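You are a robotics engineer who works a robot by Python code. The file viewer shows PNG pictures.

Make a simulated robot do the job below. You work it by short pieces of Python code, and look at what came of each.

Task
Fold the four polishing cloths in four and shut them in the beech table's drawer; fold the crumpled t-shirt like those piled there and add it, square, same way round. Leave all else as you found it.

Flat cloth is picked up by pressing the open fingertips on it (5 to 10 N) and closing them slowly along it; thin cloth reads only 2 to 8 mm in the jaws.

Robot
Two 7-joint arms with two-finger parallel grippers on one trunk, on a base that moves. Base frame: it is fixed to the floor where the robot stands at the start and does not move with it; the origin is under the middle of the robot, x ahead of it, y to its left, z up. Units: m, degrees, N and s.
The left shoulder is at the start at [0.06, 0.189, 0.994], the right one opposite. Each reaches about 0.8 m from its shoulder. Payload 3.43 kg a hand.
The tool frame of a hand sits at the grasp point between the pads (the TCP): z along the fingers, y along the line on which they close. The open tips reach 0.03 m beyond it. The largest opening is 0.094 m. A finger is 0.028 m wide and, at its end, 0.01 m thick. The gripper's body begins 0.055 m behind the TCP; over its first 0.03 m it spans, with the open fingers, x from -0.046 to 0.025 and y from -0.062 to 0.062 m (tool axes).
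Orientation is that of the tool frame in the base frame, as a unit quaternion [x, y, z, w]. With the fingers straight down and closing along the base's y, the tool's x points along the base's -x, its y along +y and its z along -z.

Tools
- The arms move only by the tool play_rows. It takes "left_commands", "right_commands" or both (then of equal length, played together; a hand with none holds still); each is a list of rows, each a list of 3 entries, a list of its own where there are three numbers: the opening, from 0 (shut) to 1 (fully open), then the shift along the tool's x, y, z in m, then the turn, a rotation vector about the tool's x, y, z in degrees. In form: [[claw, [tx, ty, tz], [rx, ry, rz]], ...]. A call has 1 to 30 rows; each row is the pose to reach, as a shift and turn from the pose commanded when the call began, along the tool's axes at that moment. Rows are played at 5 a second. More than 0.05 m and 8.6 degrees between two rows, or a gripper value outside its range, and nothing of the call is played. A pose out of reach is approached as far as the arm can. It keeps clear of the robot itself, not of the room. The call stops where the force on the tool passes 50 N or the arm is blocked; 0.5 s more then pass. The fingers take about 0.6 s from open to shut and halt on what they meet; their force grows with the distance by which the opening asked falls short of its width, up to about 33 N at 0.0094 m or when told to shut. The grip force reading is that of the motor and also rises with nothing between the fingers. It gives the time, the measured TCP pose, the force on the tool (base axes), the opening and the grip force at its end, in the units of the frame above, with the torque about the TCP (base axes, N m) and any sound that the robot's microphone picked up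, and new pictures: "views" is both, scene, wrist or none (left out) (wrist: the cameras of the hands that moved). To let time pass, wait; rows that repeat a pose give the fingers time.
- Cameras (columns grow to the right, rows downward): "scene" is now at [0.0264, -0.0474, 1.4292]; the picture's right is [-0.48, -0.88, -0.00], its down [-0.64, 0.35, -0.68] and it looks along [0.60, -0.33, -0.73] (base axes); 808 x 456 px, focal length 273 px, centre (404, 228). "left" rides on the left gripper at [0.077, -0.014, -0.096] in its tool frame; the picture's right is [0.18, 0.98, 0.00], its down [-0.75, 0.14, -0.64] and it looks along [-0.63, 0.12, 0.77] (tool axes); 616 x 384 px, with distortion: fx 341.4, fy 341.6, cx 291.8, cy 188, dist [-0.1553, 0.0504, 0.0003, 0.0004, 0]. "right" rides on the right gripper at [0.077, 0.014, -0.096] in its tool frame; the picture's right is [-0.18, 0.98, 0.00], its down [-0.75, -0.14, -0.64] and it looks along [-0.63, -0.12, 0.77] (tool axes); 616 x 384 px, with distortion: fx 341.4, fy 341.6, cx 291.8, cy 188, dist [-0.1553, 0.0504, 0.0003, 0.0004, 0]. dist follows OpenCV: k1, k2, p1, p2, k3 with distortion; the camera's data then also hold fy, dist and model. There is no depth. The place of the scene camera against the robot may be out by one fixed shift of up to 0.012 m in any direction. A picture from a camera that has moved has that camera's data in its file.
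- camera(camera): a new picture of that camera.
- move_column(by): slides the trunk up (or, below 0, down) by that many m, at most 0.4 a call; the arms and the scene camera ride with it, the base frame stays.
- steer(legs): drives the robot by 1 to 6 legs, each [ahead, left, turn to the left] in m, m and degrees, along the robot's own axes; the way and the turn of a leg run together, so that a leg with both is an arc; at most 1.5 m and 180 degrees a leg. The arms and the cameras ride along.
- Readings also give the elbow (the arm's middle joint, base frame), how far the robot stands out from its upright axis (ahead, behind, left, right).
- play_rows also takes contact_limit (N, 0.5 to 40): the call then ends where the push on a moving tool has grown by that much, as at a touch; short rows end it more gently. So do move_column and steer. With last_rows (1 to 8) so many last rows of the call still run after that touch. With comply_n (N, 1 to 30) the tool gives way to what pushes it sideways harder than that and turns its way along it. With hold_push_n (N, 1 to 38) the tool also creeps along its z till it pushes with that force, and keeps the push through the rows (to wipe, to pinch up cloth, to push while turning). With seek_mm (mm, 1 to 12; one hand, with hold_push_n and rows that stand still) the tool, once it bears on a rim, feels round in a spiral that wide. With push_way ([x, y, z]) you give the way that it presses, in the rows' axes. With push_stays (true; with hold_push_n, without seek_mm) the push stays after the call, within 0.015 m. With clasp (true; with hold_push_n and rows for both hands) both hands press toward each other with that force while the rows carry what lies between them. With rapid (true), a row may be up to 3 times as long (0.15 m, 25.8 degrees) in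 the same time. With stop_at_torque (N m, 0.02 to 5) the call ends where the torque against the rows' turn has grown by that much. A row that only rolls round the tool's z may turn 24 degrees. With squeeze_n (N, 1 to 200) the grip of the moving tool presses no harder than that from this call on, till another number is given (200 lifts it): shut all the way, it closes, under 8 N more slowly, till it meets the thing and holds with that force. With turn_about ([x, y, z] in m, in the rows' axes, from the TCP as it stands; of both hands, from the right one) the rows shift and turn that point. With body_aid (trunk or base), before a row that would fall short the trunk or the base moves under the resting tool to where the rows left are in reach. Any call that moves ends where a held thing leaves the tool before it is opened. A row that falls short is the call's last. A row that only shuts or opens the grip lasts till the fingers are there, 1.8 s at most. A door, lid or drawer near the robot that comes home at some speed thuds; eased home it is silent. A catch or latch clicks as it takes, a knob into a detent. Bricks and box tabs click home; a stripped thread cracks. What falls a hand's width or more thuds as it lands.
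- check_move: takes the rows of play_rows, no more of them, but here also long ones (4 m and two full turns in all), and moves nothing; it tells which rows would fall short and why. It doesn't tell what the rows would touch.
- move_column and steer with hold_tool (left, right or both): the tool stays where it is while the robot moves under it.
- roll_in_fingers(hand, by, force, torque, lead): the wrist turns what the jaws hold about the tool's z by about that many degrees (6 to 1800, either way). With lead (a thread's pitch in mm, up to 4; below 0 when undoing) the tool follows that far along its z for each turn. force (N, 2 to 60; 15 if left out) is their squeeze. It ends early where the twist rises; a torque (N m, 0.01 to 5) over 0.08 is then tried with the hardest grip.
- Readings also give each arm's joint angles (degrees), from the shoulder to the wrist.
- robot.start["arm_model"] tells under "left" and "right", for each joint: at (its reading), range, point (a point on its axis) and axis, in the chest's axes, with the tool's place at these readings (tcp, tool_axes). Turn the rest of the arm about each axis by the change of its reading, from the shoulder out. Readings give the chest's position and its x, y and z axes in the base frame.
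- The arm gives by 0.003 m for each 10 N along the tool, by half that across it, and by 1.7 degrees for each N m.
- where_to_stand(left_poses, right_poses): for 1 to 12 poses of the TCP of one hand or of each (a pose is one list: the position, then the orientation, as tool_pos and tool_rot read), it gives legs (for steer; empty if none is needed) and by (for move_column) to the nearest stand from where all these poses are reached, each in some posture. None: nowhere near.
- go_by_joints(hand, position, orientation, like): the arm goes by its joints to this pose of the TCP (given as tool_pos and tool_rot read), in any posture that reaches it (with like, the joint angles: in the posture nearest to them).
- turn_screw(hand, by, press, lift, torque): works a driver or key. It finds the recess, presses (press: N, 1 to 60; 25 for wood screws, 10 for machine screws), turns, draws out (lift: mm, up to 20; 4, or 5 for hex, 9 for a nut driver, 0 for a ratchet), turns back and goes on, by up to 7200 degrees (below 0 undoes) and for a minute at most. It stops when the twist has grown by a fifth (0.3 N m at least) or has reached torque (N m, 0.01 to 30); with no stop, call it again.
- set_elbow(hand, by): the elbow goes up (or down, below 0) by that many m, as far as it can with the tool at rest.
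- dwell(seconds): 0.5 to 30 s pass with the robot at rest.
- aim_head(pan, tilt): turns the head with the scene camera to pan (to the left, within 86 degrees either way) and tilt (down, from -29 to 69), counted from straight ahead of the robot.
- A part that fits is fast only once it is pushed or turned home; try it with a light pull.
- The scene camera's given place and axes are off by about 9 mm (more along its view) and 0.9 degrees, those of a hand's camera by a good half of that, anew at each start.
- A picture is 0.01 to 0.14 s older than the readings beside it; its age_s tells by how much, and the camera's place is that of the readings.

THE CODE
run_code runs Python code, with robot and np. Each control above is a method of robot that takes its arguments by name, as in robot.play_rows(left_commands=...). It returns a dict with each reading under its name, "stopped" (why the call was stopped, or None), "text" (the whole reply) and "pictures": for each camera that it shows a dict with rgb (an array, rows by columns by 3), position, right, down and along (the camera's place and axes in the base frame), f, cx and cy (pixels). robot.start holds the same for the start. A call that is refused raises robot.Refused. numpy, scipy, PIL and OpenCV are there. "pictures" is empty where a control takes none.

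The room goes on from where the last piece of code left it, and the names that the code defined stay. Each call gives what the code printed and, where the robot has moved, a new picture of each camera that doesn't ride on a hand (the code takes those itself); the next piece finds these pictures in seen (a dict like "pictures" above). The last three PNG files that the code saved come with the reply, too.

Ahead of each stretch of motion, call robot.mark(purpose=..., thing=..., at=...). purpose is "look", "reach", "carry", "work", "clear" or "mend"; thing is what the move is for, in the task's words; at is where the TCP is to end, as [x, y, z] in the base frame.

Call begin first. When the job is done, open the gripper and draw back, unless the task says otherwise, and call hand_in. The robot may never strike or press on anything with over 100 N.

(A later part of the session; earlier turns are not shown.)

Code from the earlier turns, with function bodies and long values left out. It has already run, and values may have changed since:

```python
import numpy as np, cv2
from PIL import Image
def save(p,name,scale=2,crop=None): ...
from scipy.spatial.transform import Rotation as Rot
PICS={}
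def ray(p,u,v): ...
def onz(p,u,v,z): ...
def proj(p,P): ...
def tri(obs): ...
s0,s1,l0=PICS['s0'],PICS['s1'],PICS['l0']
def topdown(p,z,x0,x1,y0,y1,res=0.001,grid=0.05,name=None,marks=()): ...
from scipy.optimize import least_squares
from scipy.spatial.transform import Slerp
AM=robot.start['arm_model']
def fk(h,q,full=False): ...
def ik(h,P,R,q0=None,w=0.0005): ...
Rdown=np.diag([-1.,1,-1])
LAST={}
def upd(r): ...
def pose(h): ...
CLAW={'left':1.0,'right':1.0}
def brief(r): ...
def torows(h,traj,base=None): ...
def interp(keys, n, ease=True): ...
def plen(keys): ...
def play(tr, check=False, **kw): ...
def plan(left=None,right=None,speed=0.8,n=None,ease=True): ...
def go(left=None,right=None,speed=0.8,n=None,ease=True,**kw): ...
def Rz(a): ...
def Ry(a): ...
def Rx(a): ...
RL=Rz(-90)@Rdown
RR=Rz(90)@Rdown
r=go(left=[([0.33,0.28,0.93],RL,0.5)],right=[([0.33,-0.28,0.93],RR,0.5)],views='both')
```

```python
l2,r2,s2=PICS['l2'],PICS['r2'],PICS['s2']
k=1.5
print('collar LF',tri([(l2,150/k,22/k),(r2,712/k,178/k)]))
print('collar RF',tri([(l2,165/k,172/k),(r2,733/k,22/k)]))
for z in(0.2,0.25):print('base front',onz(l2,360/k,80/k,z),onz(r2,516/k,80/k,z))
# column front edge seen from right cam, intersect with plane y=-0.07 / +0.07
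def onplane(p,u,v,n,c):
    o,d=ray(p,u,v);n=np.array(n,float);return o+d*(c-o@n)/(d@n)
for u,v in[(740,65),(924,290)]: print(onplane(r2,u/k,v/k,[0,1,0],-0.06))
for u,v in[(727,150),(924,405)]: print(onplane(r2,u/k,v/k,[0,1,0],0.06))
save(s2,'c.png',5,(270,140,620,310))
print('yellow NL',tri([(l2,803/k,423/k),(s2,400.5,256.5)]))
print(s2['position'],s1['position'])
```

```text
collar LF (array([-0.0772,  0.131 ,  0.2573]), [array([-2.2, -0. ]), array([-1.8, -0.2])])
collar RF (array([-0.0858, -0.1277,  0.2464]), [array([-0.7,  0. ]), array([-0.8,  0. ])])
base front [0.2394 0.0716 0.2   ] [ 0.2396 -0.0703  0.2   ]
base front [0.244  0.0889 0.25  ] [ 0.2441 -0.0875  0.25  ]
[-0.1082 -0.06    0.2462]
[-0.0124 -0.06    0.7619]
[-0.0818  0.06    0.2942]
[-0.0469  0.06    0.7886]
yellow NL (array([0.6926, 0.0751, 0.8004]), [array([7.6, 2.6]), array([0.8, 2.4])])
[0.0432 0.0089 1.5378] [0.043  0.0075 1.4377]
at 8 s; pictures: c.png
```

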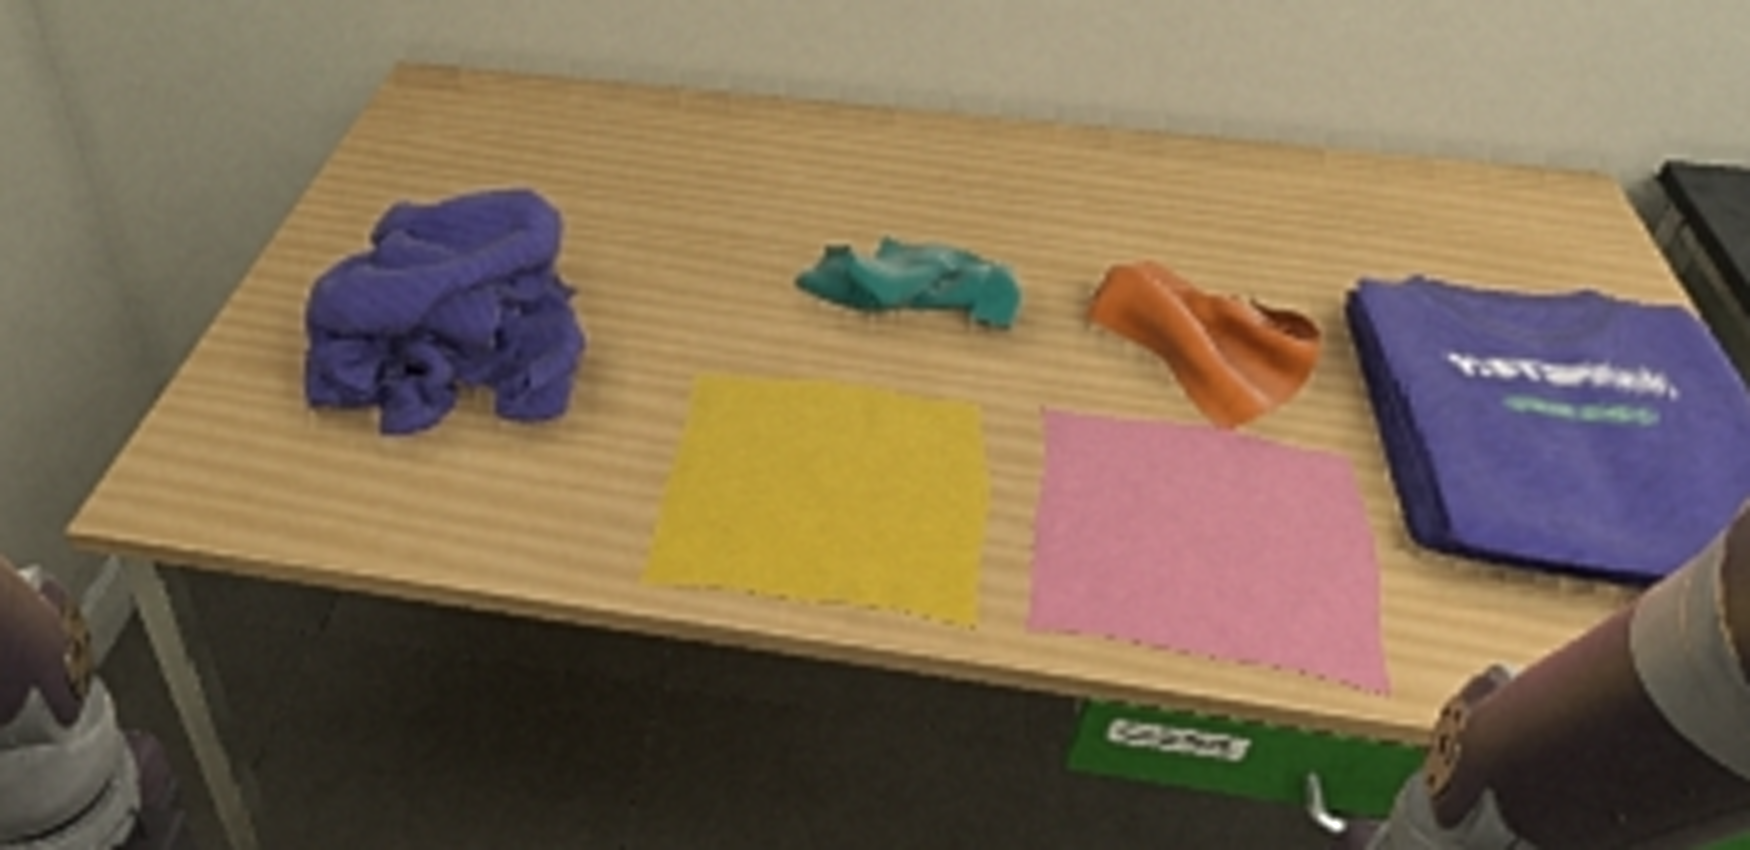

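```python
robot.mark(purpose="reach",thing="yellow polishing cloth",at=[0.73,0.25,0.93])
r=upd(robot.steer(legs=[[0.381,0.008,-5.2]]))
brief(r)
r=upd(robot.aim_head(pan=0,tilt=58))
PICS['s3']=r['pictures']['scene']
_=topdown(PICS['s3'],0.77,0.55,1.35,-0.9,0.6,res=0.001,grid=0.05,name='t.png')
PICS['l3']=robot.camera(camera='left')['pictures']['left'];PICS['r3']=robot.camera(camera='right')['pictures']['right']
save(PICS['l3'],'l.png',2);save(PICS['r3'],'r.png',2)
```

```text
t=9.8 stop=None 
 left p=[0.7462 0.2405 0.93  ] F=[0.4, -0.3, 0.0] w=0.0488 g=0.0 q=[19.0, 6.9, 26.1, 121.5, 0.1, 25.4, -109.0]
 right p=[ 0.6964 -0.3172  0.9316] F=[0.3, -0.2, -0.2] w=0.0488 g=0.0 q=[18.8, 9.5, 21.1, 124.9, 0.0, 24.3, -108.9] 
 base [0.3905, -0.0102, -5.0] chest [0.3964, -0.0102, 1.094] out [0.38, 0.24, 0.38, 0.38]
at 11 s; pictures: scene, t.png, l.png, r.png
```

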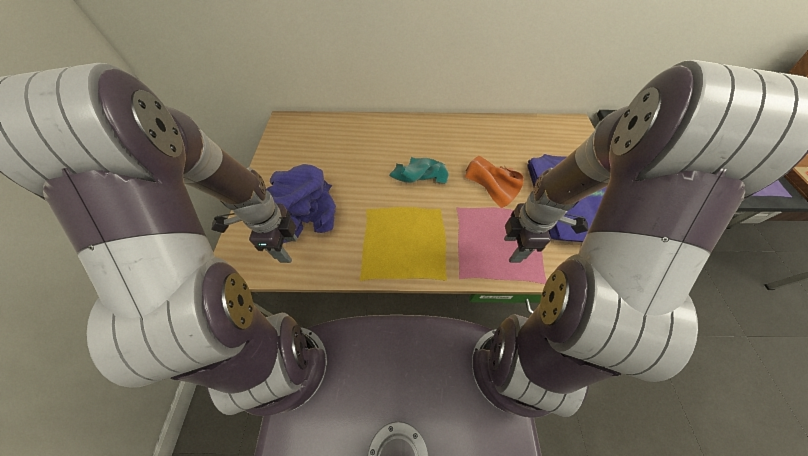

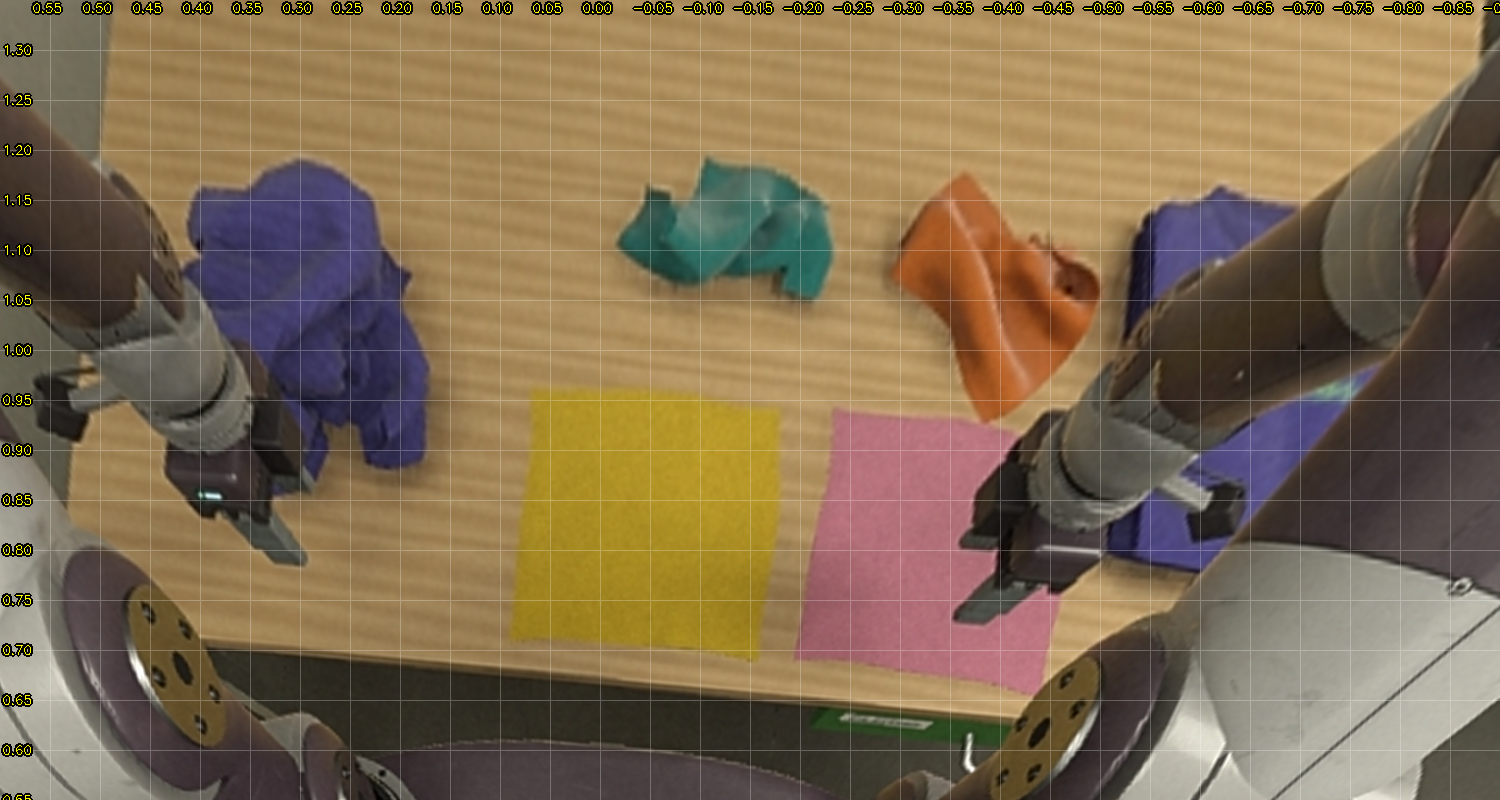

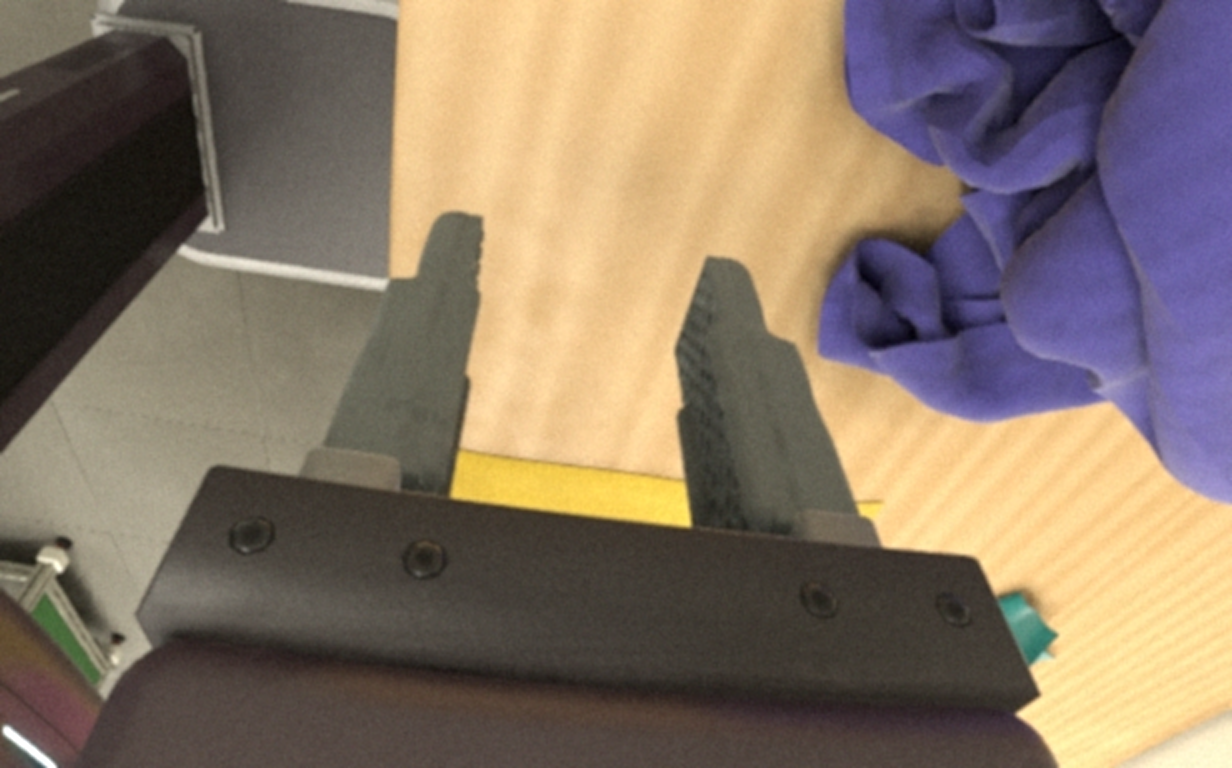

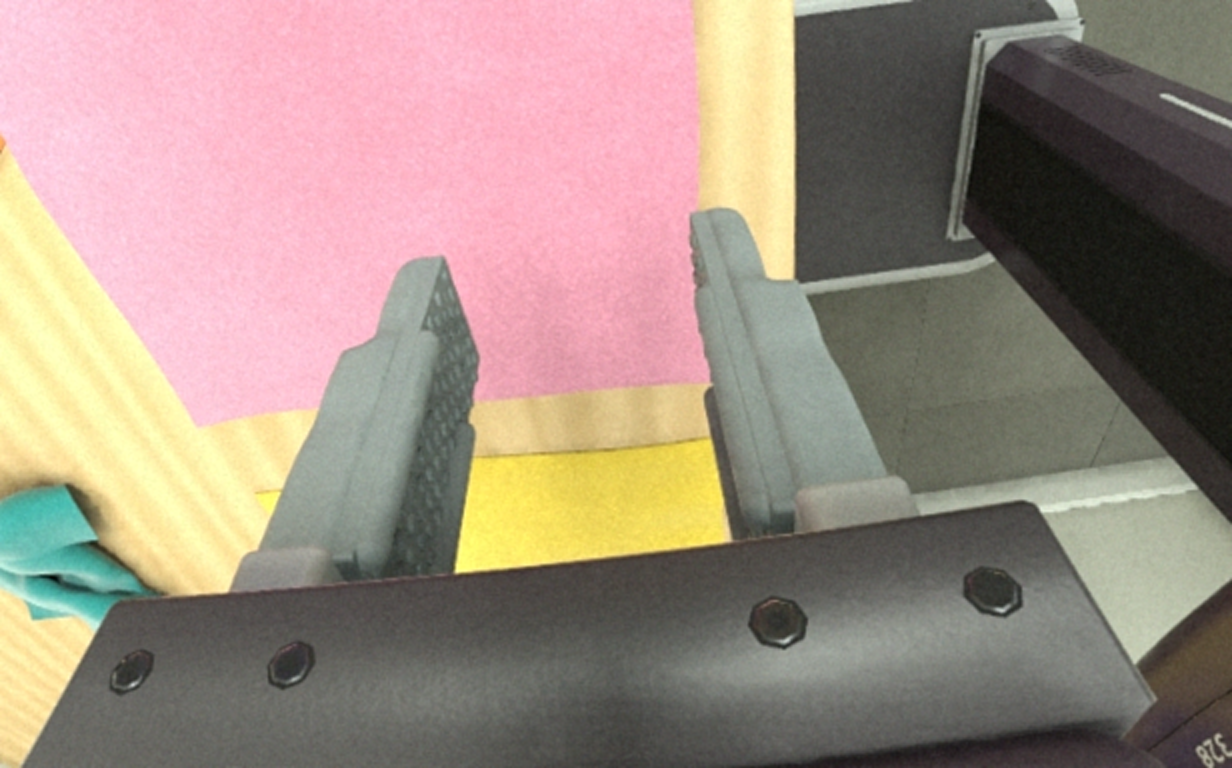

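```python
s3,l3,r3=PICS['s3'],PICS['l3'],PICS['r3']
def gridcrop(p,name,crop,scale,step=10,marks=()):
    x0,y0,x1,y1=crop; im=p['rgb'][y0:y1,x0:x1]
    im=cv2.resize(im,None,fx=scale,fy=scale,interpolation=cv2.INTER_CUBIC)
    ov=im.copy()
    for x in range((x0//step+1)*step,x1,step):
        j=int((x-x0+0.5)*scale);cv2.line(ov,(j,0),(j,im.shape[0]),(255,255,255),1)
    for y in range((y0//step+1)*step,y1,step):
        i=int((y-y0+0.5)*scale);cv2.line(ov,(0,i),(im.shape[1],i),(255,255,255),1)
    im=cv2.addWeighted(ov,0.2,im,0.8,0)
    for x in range((x0//step+1)*step,x1,step):
        j=int((x-x0+0.5)*scale);cv2.putText(im,str(x),(j-12,10),0,0.38,(0,0,0),3);cv2.putText(im,str(x),(j-12,10),0,0.38,(255,255,0),1)
    for y in range((y0//step+1)*step,y1,step):
        i=int((y-y0+0.5)*scale);cv2.putText(im,str(y),(0,i+4),0,0.38,(0,0,0),3);cv2.putText(im,str(y),(0,i+4),0,0.38,(255,255,0),1)
    for m in marks:
        u,v=proj(p,m);cv2.drawMarker(im,(int((u-x0+0.5)*scale),int((v-y0+0.5)*scale)),(255,0,0),cv2.MARKER_CROSS,12,1)
    Image.fromarray(im).save(name)
HUE={'yellow':(21,30,150),'pink':(165,179,60),'teal':(78,100,70),'orange':(4,14,150),'purple':(115,135,70)}
def mask(p,c):
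    hsv=cv2.cvtColor(cv2.GaussianBlur(p['rgb'] if isinstance(p,dict) else p,(0,0),0.6),cv2.COLOR_RGB2HSV);a,b,s=HUE[c]
    return ((hsv[...,0]>=a)&(hsv[...,0]<=b)&(hsv[...,1]>=s)).astype(np.uint8)
def tips(h):
    P,R=pose(h);w=LAST[h+'_width']/2
    return [P+R@[x,y,0.03] for y in(-w,w) for x in(-0.01,0.01)]
gridcrop(s3,'a.png',(250,190,560,300),5,marks=tips('left')+tips('right'))
gridcrop(s2,'b.png',(380,200,560,290),8)
gridcrop(l3,'c.png',(150,80,480,300),4,20,marks=tips('left'))
```

```text
at 11 s; pictures: a.png, b.png, c.png
```

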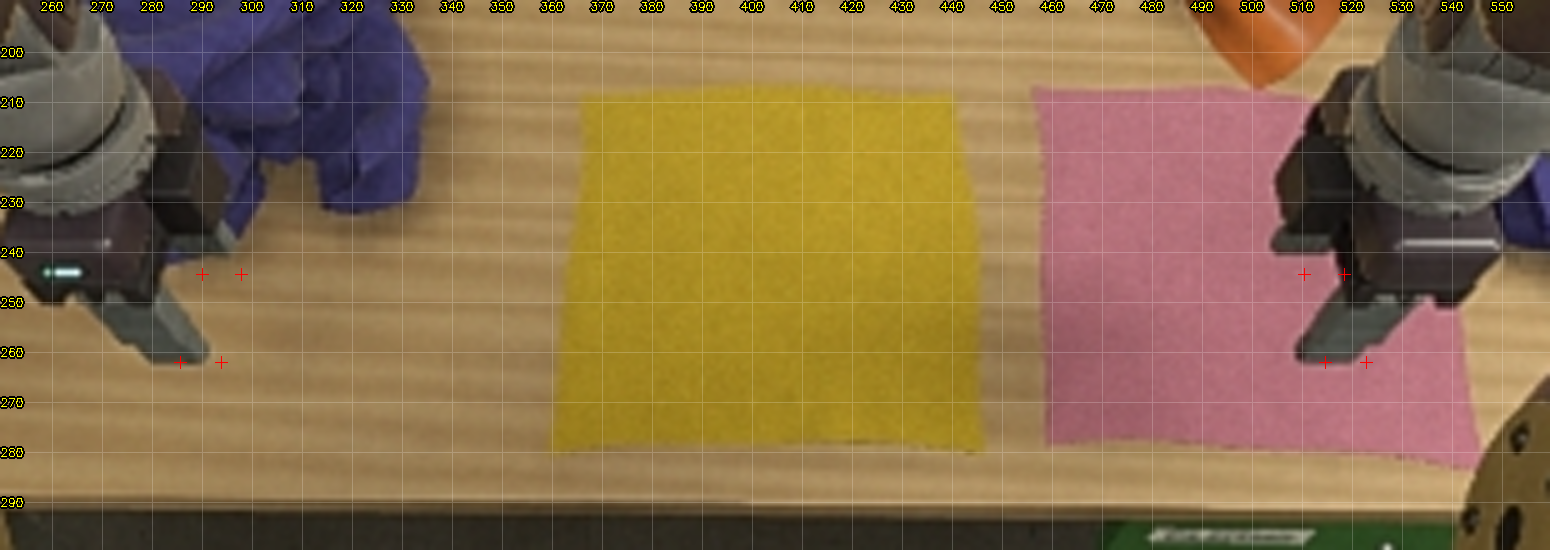

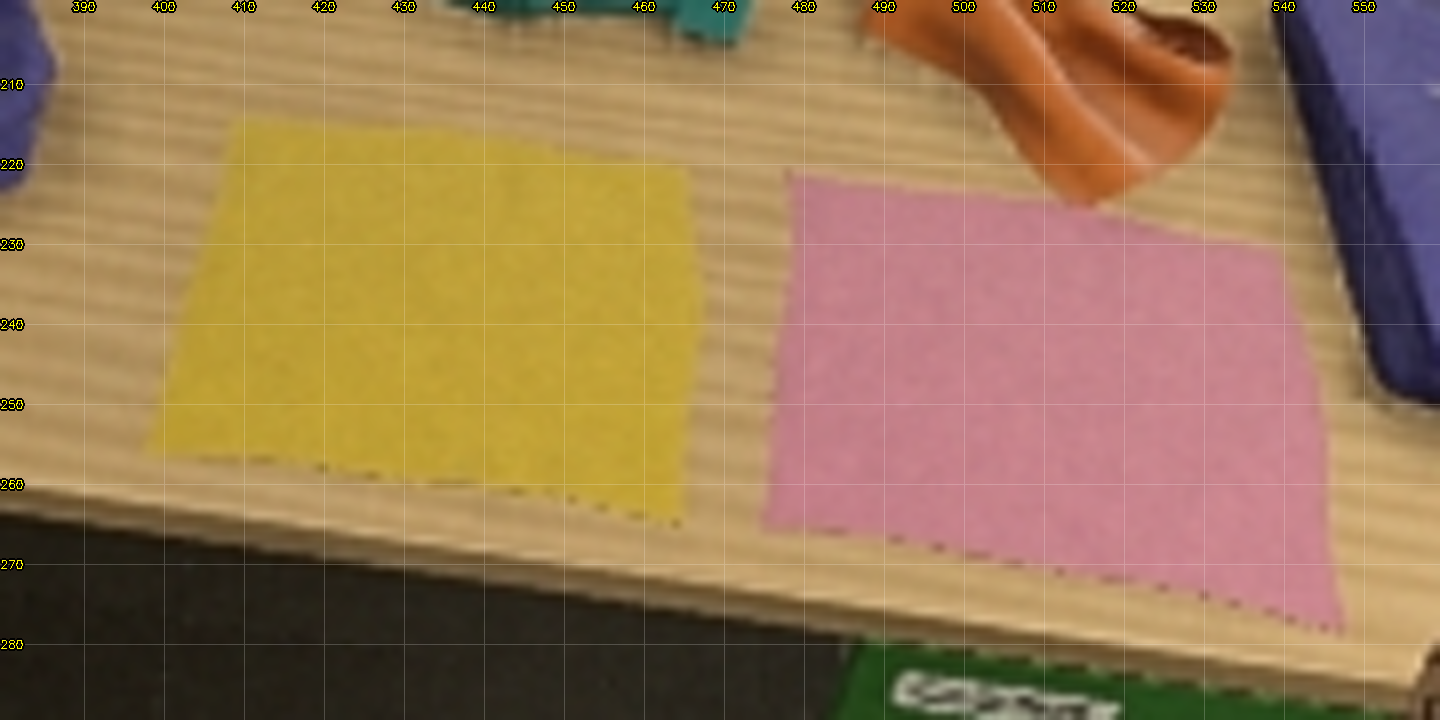

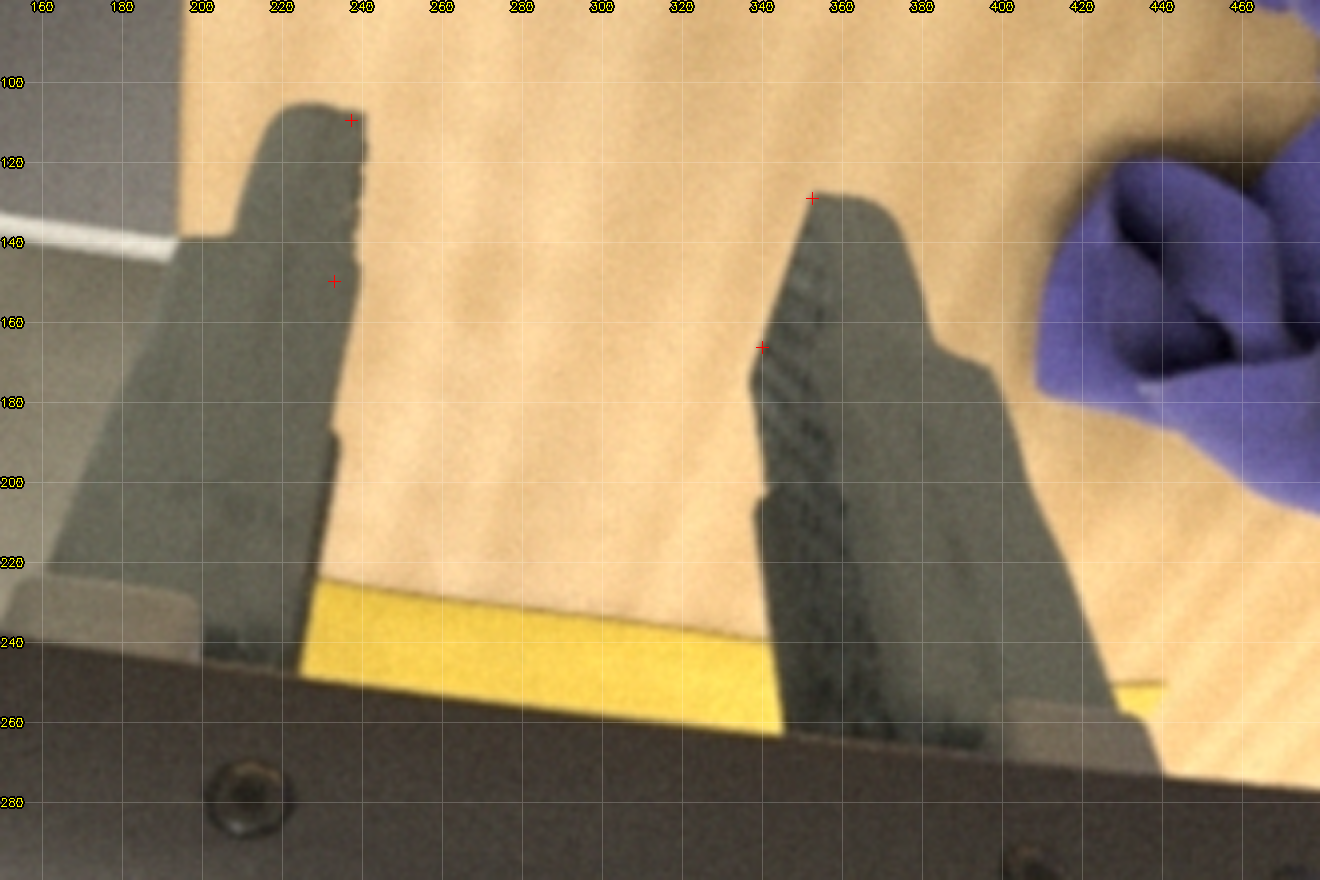

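```python
CAL={'scene':np.zeros(6),'left':np.zeros(6),'right':np.zeros(6)}
def fix(p,cam,c=None):
    c=CAL[cam] if c is None else c
    R=np.array([p['right'],p['down'],p['along']]).T
    q=dict(p);q['position']=np.array(p['position'])+R@c[3:]
    R2=R@Rot.from_rotvec(c[:3]).as_matrix()
    q['right'],q['down'],q['along']=R2.T
    return q
OBS=[('yFL','scene',s3,366,208.6),('yFR','scene',s3,440.3,208.4),('yNL','scene',s3,359.7,279.8),('yNR','scene',s3,446.6,279.8),('pFL','scene',s3,456,206.8),('pNL','scene',s3,458.7,278.2),
('yFL','scene',s2,408.6,214.2),('yFR','scene',s2,465.5,220.3),('yNL','scene',s2,397.8,256),('yNR','scene',s2,465,265),('pFL','scene',s2,478,221),('pNL','scene',s2,475,265.3),
('yNL','left',l2,535,282),('yFL','left',l3,441.5,250),('pFL','right',r3,98.5,213.3),('yFR','right',r3,127.5,246.3)]
def tp(h,sy,x=-0.012,out=0):
    P,R=pose(h);return P+R@[x,sy*(LAST[h+'_width']/2+out),0.03]
KN=[(tp('left',1),'scene',s3,296.5,240),(tp('left',-1),'scene',s3,291.3,259),(tp('right',-1),'scene',s3,503.8,240),(tp('right',1),'scene',s3,508.6,259)]
def bundle(OBS,KN,z=None):
    names=sorted({o[0] for o in OBS})
    x0=np.r_[np.zeros(18),0.79,np.concatenate([onz(*[o[2:] for o in OBS if o[0]==n][0],0.79)[:2] for n in names])]
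    def f(x):
        C={'scene':x[:6],'left':x[6:12],'right':x[12:18]};res=[]
        for n,cam,p,u,v in OBS:
            i=names.index(n);res+=list((proj(fix(p,cam,C[cam]),[*x[19+2*i:21+2*i],x[18]])-[u,v])/(0.7 if cam=='scene' else 2.5))
        for X,cam,p,u,v in KN: res+=list((proj(fix(p,cam,C[cam]),X)-[u,v])/1.0)
        res+=list(x[:6]/np.array([.01,.01,.01,.008,.008,.012]))+list(x[6:12]/np.array([.006]*3+[.003]*3))+list(x[12:18]/np.array([.006]*3+[.003]*3))
        if z is not None: res.append((x[18]-z)/0.001)
        return np.array(res)
    s=least_squares(f,x0);x=s.x
    print('z',x[18],'cost',s.cost,'\n',x[:6],'\n',x[6:12],'\n',x[12:18]);print(np.round(s.fun[:2*(len(OBS)+len(KN))],1))
    return x,{n:x[19+2*i:21+2*i] for i,n in enumerate(names)}
x,PT=bundle(OBS,KN);print(PT)
```

```text
z 0.8028795417081437 cost 6.017549599522892 
 [-0.0098  0.0018 -0.0009  0.0084  0.0017 -0.0075] 
 [-0.0035  0.0039  0.0004  0.0011  0.002  -0.0016] 
 [ 0.0021  0.0028  0.0008  0.0016 -0.0015  0.0009]
[-0.1 -0.3  0.1 -0.5  0.3  0.1 -0.  -0.2 -0.1 -0.1  0.1 -0.2 -0.4  0.1 -0.   0.2  0.1  0.5  0.   0.2 -0.1 -0.  -0.1  0.2  0.8 -0.  -0.3  0.6  0.1
 -0.4  0.4 -0.  -0.6  0.8  0.6 -0.9  0.8  0.9 -0.2 -0.7]
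{'pFL': array([ 0.9073, -0.2324]), 'pNL': array([ 0.6676, -0.1953]), 'yFL': array([0.9255, 0.0565]), 'yFR': array([ 0.9063, -0.1817]), 'yNL': array([0.6859, 0.0765]), 'yNR': array([ 0.6659, -0.161 ])}
at 11 s; pictures: none, as the robot has not moved
```

```python
CAL['scene'],CAL['left'],CAL['right']=x[:6],x[6:12],x[12:18]
ZT=0.802
S=fix(s3,'scene')
for u in (260,330,400,470,530): print(onz(S,u,289.7,ZT))
e0,e1=onz(S,260,289.7,ZT),onz(S,530,289.7,ZT)
ANG=np.degrees(np.arctan2(*(e0-e1)[[1,0]]))-90; print(ANG)
ANG=-5.0
RT=Rz(ANG); OT=np.array([onz(S,400,289.7,ZT)[0],onz(S,400,289.7,ZT)[1],0]); print(OT)
def B(u,v,h=0): return OT+RT@np.array([u,v,0])+[0,0,ZT+h]
def T(P):
    P=np.array(P,float)
    if len(P)==2: P=np.r_[P,ZT]
    return RT.T@(P-OT-[0,0,ZT])
for n in PT: print(n,T(PT[n]))
def ori(h,yaw=0,lean=0,side=0):
    # yaw about vertical from the ready pose; lean>0: fingers point away from robot; side>0: fingers point to the left
    return RT@Ry(-lean)@Rx(side)@Rz(yaw)@(RL if h=='left' else RR)
def K(u,v,hh,R,c):
    # key from fingertip position in table frame
    return (B(u,v,hh)-0.03*R[:,2],R,c)
def tip(h):
    P,R=pose(h);return T(P+0.03*R[:,2])
def cl(w): return max(0,(w-0.002)/0.0925)
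def snap(cam,raw=False):
    p=robot.camera(camera=cam)['pictures'][cam]
    return p if raw else fix(p,cam)
def td(p,name,u0=-0.05,u1=0.6,v0=-0.55,v1=0.55,h=0.0,res=0.0008,grid=0.05,marks=()):
    q=dict(p);q['position']=T(p['position'])
    for k in('right','down','along'): q[k]=RT.T@np.array(p[k])
    return topdown(q,h,u0,u1,v0,v1,res,grid,name,marks)
def Tp(p,u,v,h=0): return T(onz(p,u,v,ZT+h))
yFL,yFR=T(PT['yFL']),T(PT['yFR'])
oL,oR=ori('left'),ori('right')
robot.mark(purpose="reach",thing="yellow polishing cloth, far corners",at=list(B(yFL[0]-0.021,yFL[1]-0.02,0.03)))
r=go(left=[K(0.2,0.14,0.08,oL,cl(.034)),K(yFL[0]-0.021,yFL[1]-0.02,0.018,oL,cl(.034))],right=[K(0.2,-0.15,0.08,oR,cl(.034)),K(yFR[0]-0.021,yFR[1]+0.02,0.018,oR,cl(.034))],views='wrist')
brief(r)
pl,pr=fix(r['pictures']['left'],'left'),fix(r['pictures']['right'],'right')
gridcrop(pl,'l.png',(0,0,616,384),2,40,marks=[B(*yFL[:2])]);gridcrop(pr,'r.png',(0,0,616,384),2,40,marks=[B(*yFR[:2])])
```

```text
[0.6816 0.3448 0.802 ]
[0.6654 0.157  0.802 ]
[ 0.6491 -0.0311  0.802 ]
[ 0.6328 -0.2194  0.802 ]
[ 0.6188 -0.3809  0.802 ]
-4.952317831255115
[ 0.6491 -0.0311  0.    ]
pFL [ 0.2748 -0.178   0.    ]
pNL [ 0.0327 -0.1619  0.    ]
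yFL [0.2677 0.1114 0.    ]
yFR [ 0.2694 -0.1276  0.    ]
yNL [0.0273 0.1104 0.    ]
yNR [ 0.0281 -0.1279  0.    ]
t=13.3 stop=None 
 left p=[0.9033 0.0385 0.8495] F=[0.3, 0.1, 0.0] w=0.0317 g=0.1 q=[-12.2, 43.3, 18.7, 81.7, 0.0, 36.4, -77.6]
 right p=[ 0.8875 -0.1591  0.8494] F=[-0.3, 0.4, 0.1] w=0.0317 g=0.2 q=[-10.7, 45.5, 14.3, 84.6, -0.3, 35.9, -79.2] 
 base [0.3902, -0.0102, -5.0] chest [0.3947, -0.0101, 1.0942] out [0.56, 0.24, 0.27, 0.27] left joints allow a turn about the tool's z of: [90.0, -250.0] right joints allow a turn about the tool's z of: [250.0, -90.0]
at 13 s; pictures: scene, l.png, r.png
```

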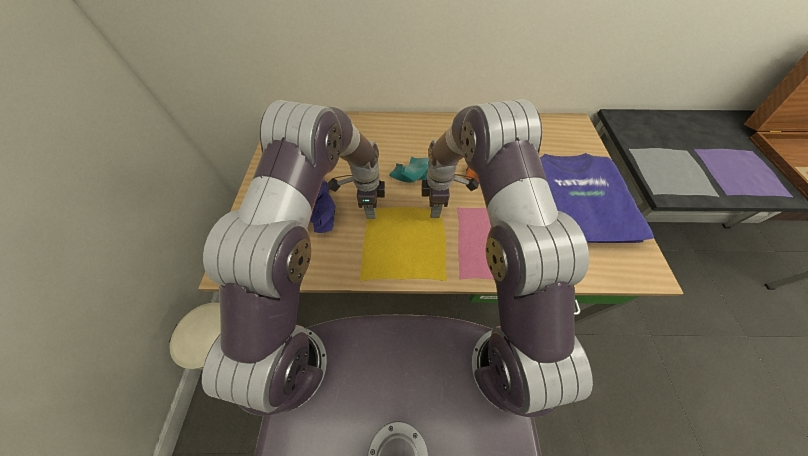

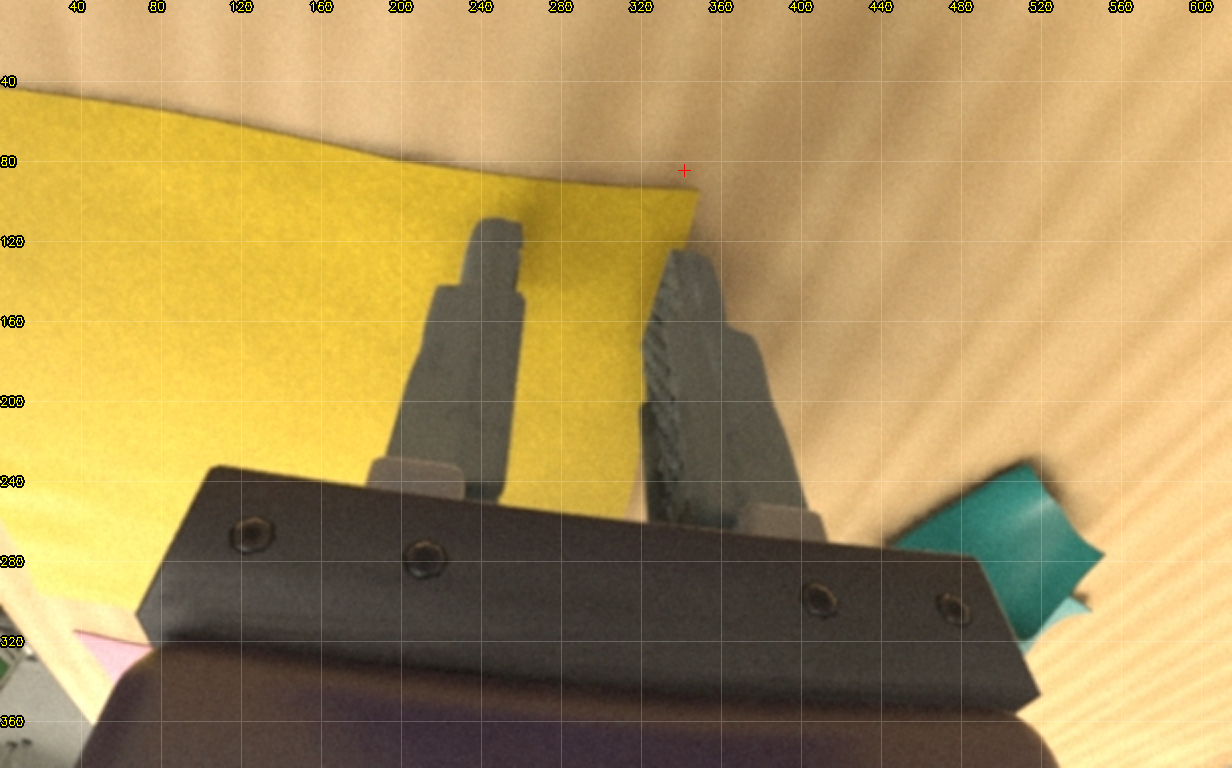

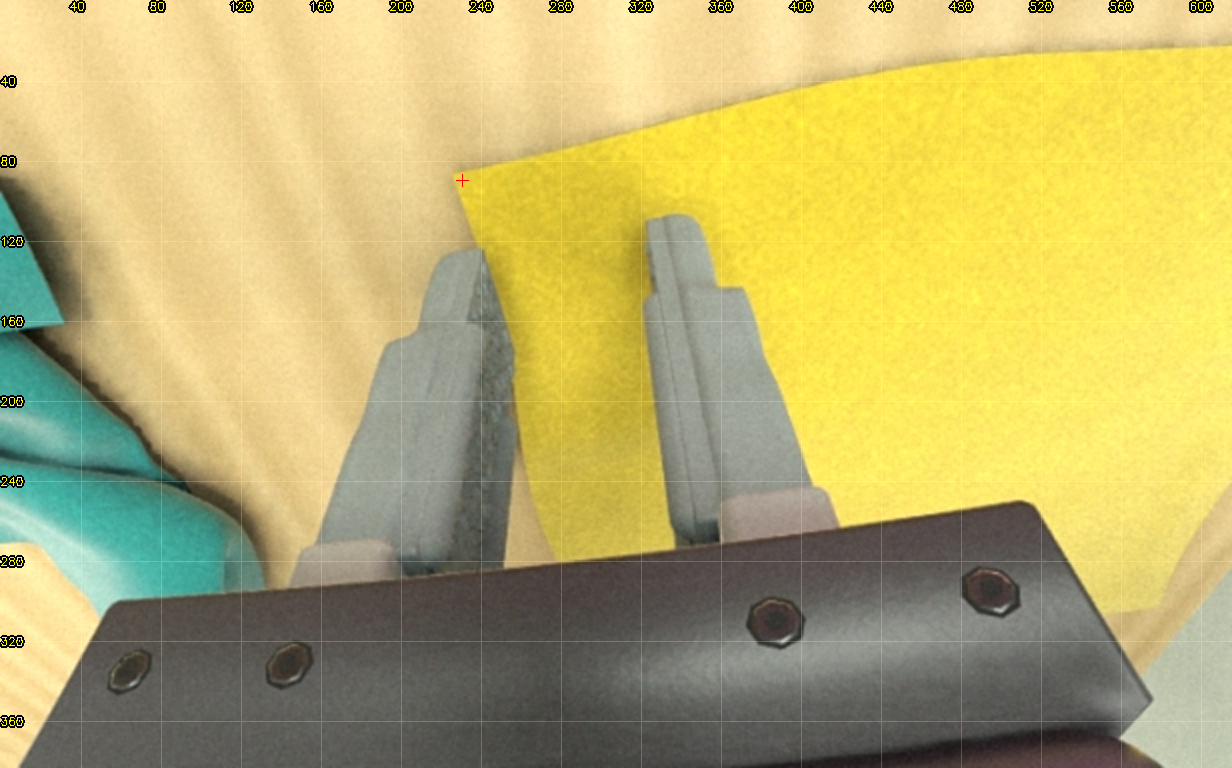

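```python
cL=Tp(pl,349,93.5);cR=Tp(pr,226.5,86.5);print(cL,cR)
robot.mark(purpose="reach",thing="yellow polishing cloth, far corners",at=list(B(cL[0]-0.021,cL[1]-0.019,0.03)))
kl=K(cL[0]-0.021,cL[1]-0.019,0.007,oL,CLAW['left']);kr=K(cR[0]-0.021,cR[1]+0.019,0.007,oR,CLAW['right'])
tr=plan([kl],[kr],n=2,ease=False)
for h in tr: tr[h]+= [tr[h][-1]]*6
r=play(tr,hold_push_n=7,views='wrist')
brief(r);print(tip('left'),tip('right'))
def wr(r=None,hands=('left','right'),sc=1.5):
    ims=[];out={}
    for h in hands:
        p=fix(r['pictures'][h],h) if r is not None and h in r['pictures'] else snap(h)
        out[h]=p;ims.append(p['rgb'])
    save(np.concatenate(ims,1),'w.png',sc);return out
W=wr(r)
```

```text
[0.2722 0.1078 0.    ] [ 0.2708 -0.1295  0.    ]
t=15.0 stop=None 
 left p=[0.9069 0.0355 0.8336] F=[-1.1, 1.0, 7.1] w=0.0317 g=0.1 q=[-12.4, 46.4, 18.8, 79.3, 0.0, 35.4, -77.4]
 right p=[ 0.8879 -0.1637  0.8324] F=[-0.8, 0.2, 6.9] w=0.0317 g=0.1 q=[-9.9, 47.5, 15.2, 83.6, 0.4, 33.4, -80.5] 
 base [0.3902, -0.0102, -5.0] chest [0.3926, -0.0096, 1.0941] out [0.56, 0.24, 0.27, 0.26] left joints allow a turn about the tool's z of: [90.0, -250.0] right joints allow a turn about the tool's z of: [250.0, -90.0]
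[0.251  0.0888 0.0016] [ 0.2496 -0.1111  0.0004]
at 15 s; pictures: scene, w.png
```

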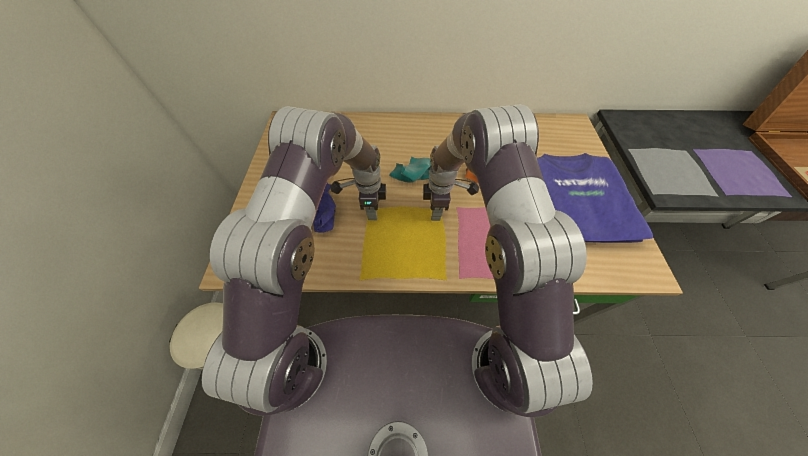

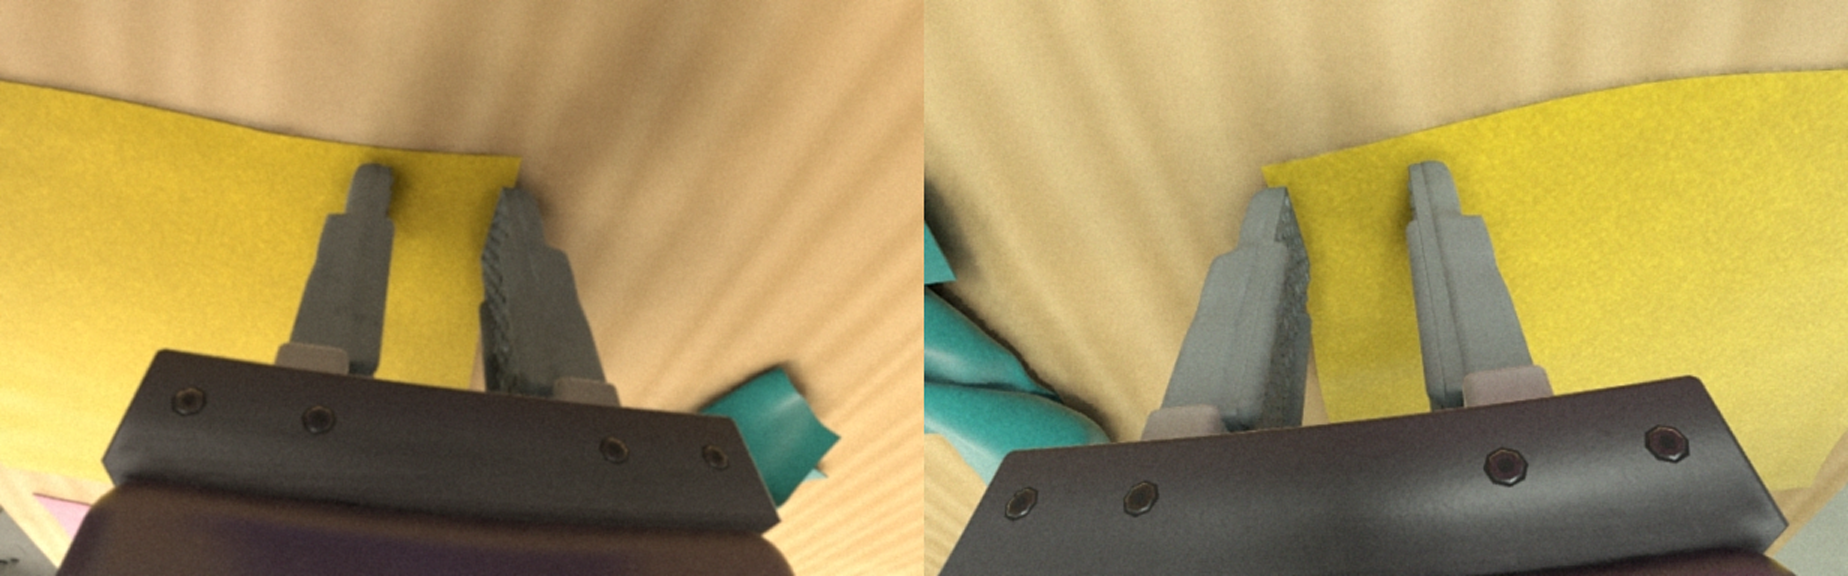

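```python
def shut(hands,push=7,n=5,**kw):
    cmd={h+'_commands':[[float(c),[0,0,0],[0,0,0]] for c in list(np.linspace(CLAW[h],0,n+1)[1:])+[0]] for h in hands}
    if push: kw['hold_push_n']=push
    r=upd(robot.play_rows(**cmd,**kw))
    for h in hands: CLAW[h]=0
    return r
r=shut(['left','right'],views='both')
brief(r);print(tip('left'),tip('right'))
W=wr(r)
S=fix(r['pictures']['scene'],'scene');td(S,'t.png',-0.02,0.4,-0.25,0.25,res=0.0005);
```

```text
t=26.6 stop=None 
 left p=[0.9071 0.0351 0.8336] F=[-1.0, -1.4, 6.4] w=0.0026 g=9.5 q=[-12.4, 46.3, 18.9, 79.4, -0.1, 35.2, -77.5]
 right p=[ 0.8877 -0.1636  0.8325] F=[-0.9, 0.7, 6.9] w=0.0023 g=32.0 q=[-10.1, 47.2, 15.3, 83.9, -0.1, 32.9, -79.8] 
 base [0.3902, -0.0102, -5.0] chest [0.3927, -0.0098, 1.0941] out [0.56, 0.24, 0.27, 0.26] left joints allow a turn about the tool's z of: [90.0, -250.0] right joints allow a turn about the tool's z of: [250.0, -90.0]
[0.2514 0.0885 0.0016] [ 0.2496 -0.1112  0.0005]
at 27 s; pictures: scene, w.png, t.png
```

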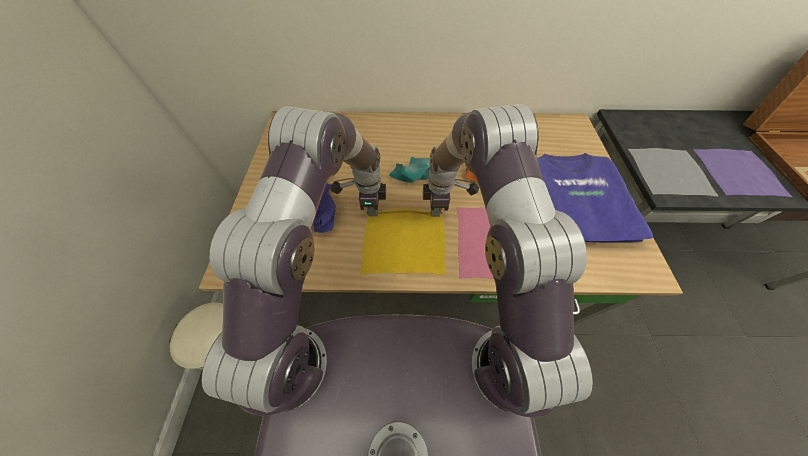

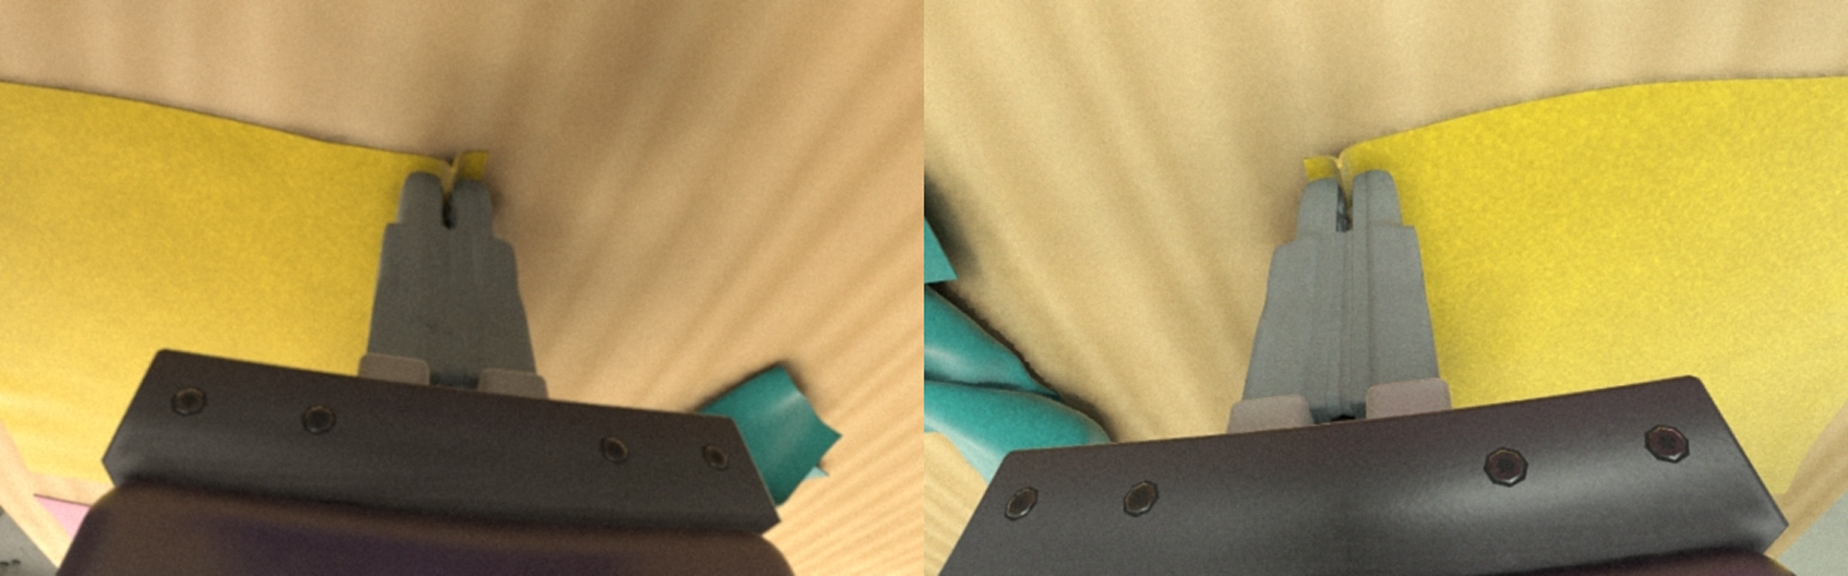

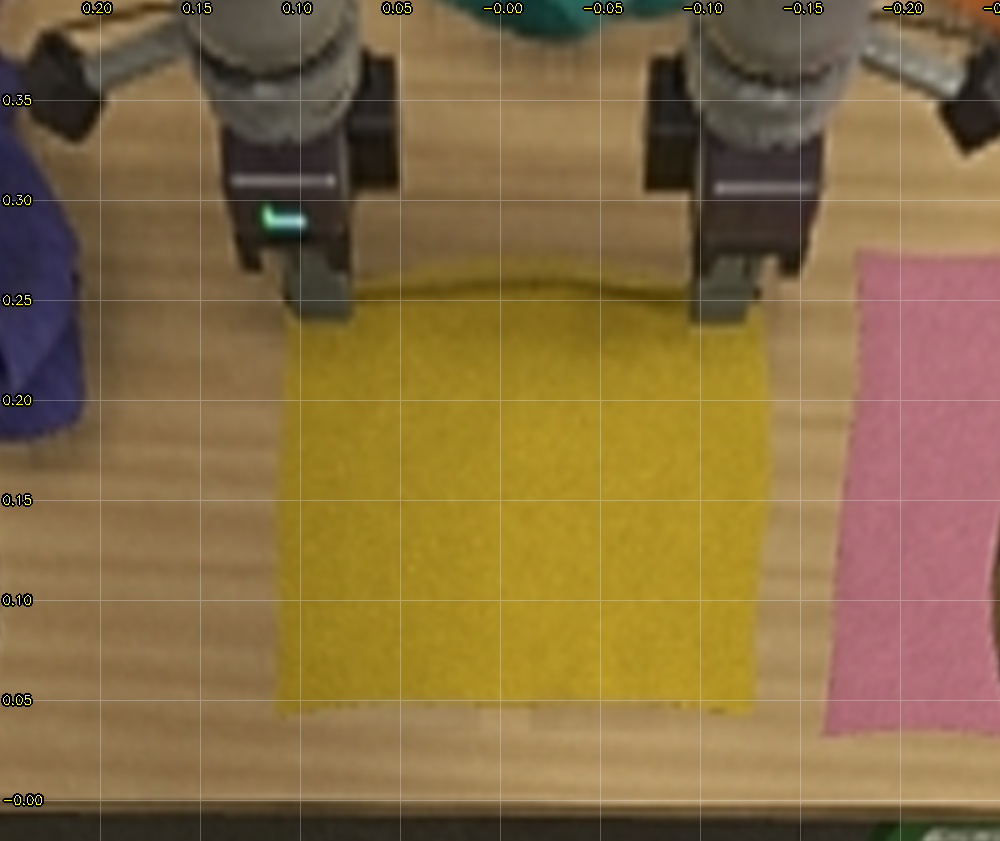

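```python
def arc(h,end,b,lean,n=14,yaw=0,hend=0.012,side=0,c=0):
    a=tip(h);out=[];R0=pose(h)[1];R1=ori(h,yaw,lean,side);sl=Slerp([0,1],Rot.from_matrix([R0,R1]))
    for i in range(1,n+1):
        t=i/n;t=0.5*t+0.5*(3*t*t-2*t**3);s=(1-np.cos(np.pi*t))/2*0.6+0.4*t
        out.append(K(a[0]+(end[0]-a[0])*s,a[1]+(end[1]-a[1])*s,a[2]+(hend-a[2])*s+b*np.sin(np.pi*t),sl(t).as_matrix(),c))
    return out
for lean in(45,35,25):
    tr={'left':arc('left',(0.08,0.089),0.058,lean),'right':arc('right',(0.08,-0.109),0.058,lean)}
    play(tr,check=True)
```

```text
left hand would fall short: row 13, 14 (row 13: the arm would meet the robot's body; short by 0.014 m and 3.0 degrees; the last pose is in reach with the trunk moved by -0.1 m; with body_aid the robot looks for a place from which the rows are in reach)
right hand would fall short: row 8, 13, 14 (row 8: joint 2 at its end (1 is at the shoulder); short by 0.006 m and 1.0 degrees; the last pose is in reach with the trunk moved by -0.1 m; with body_aid the robot looks for a place from which the rows are in reach)
every row is in reach
every row is in reach
at 27 s; pictures: scene
```

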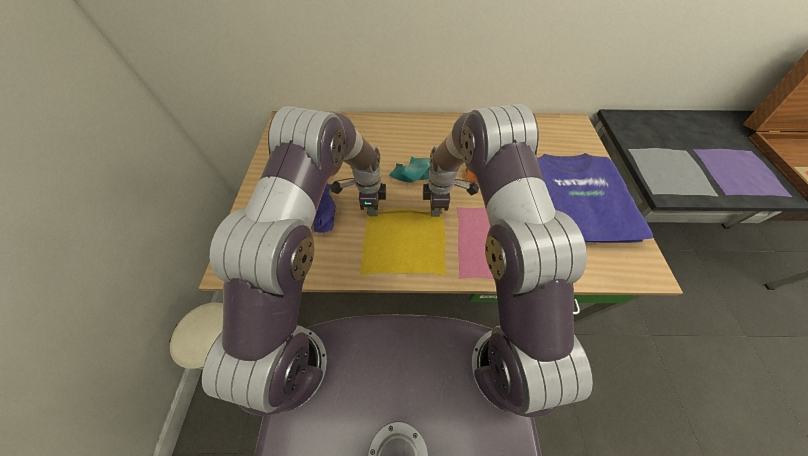

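```python
robot.mark(purpose="work",thing="yellow polishing cloth, first fold",at=list(B(0.07,0.089,0.04)))
tr={'left':arc('left',(0.085,0.089),0.055,30,hend=0.02),'right':arc('right',(0.085,-0.109),0.055,30,hend=0.02)}
r=play(tr,views='both')
brief(r);print(tip('left'),tip('right'))
W=wr(r)
S=fix(r['pictures']['scene'],'scene');td(S,'t.png',-0.02,0.4,-0.25,0.25,res=0.0005);
```

```text
t=30.7 stop=None 
 left p=[0.7263 0.0517 0.8446] F=[-0.1, -0.4, 0.2] w=0.0026 g=9.9 q=[-30.5, -17.5, 81.0, 106.2, -137.0, 21.4, 76.1]
 right p=[ 0.7089 -0.145   0.8455] F=[0.0, 0.7, -0.1] w=0.0023 g=32.3 q=[-26.0, -17.0, 79.4, 109.3, -146.5, 22.5, 81.7] 
 base [0.3902, -0.0102, -5.0] chest [0.3922, -0.0096, 1.0914] out [0.36, 0.24, 0.29, 0.28] left joints allow a turn about the tool's z of: [270.0, -90.0] right joints allow a turn about the tool's z of: [90.0, -270.0]
[0.0846 0.0892 0.0165] [ 0.0845 -0.108   0.0175]
at 31 s; pictures: scene, w.png, t.png
```

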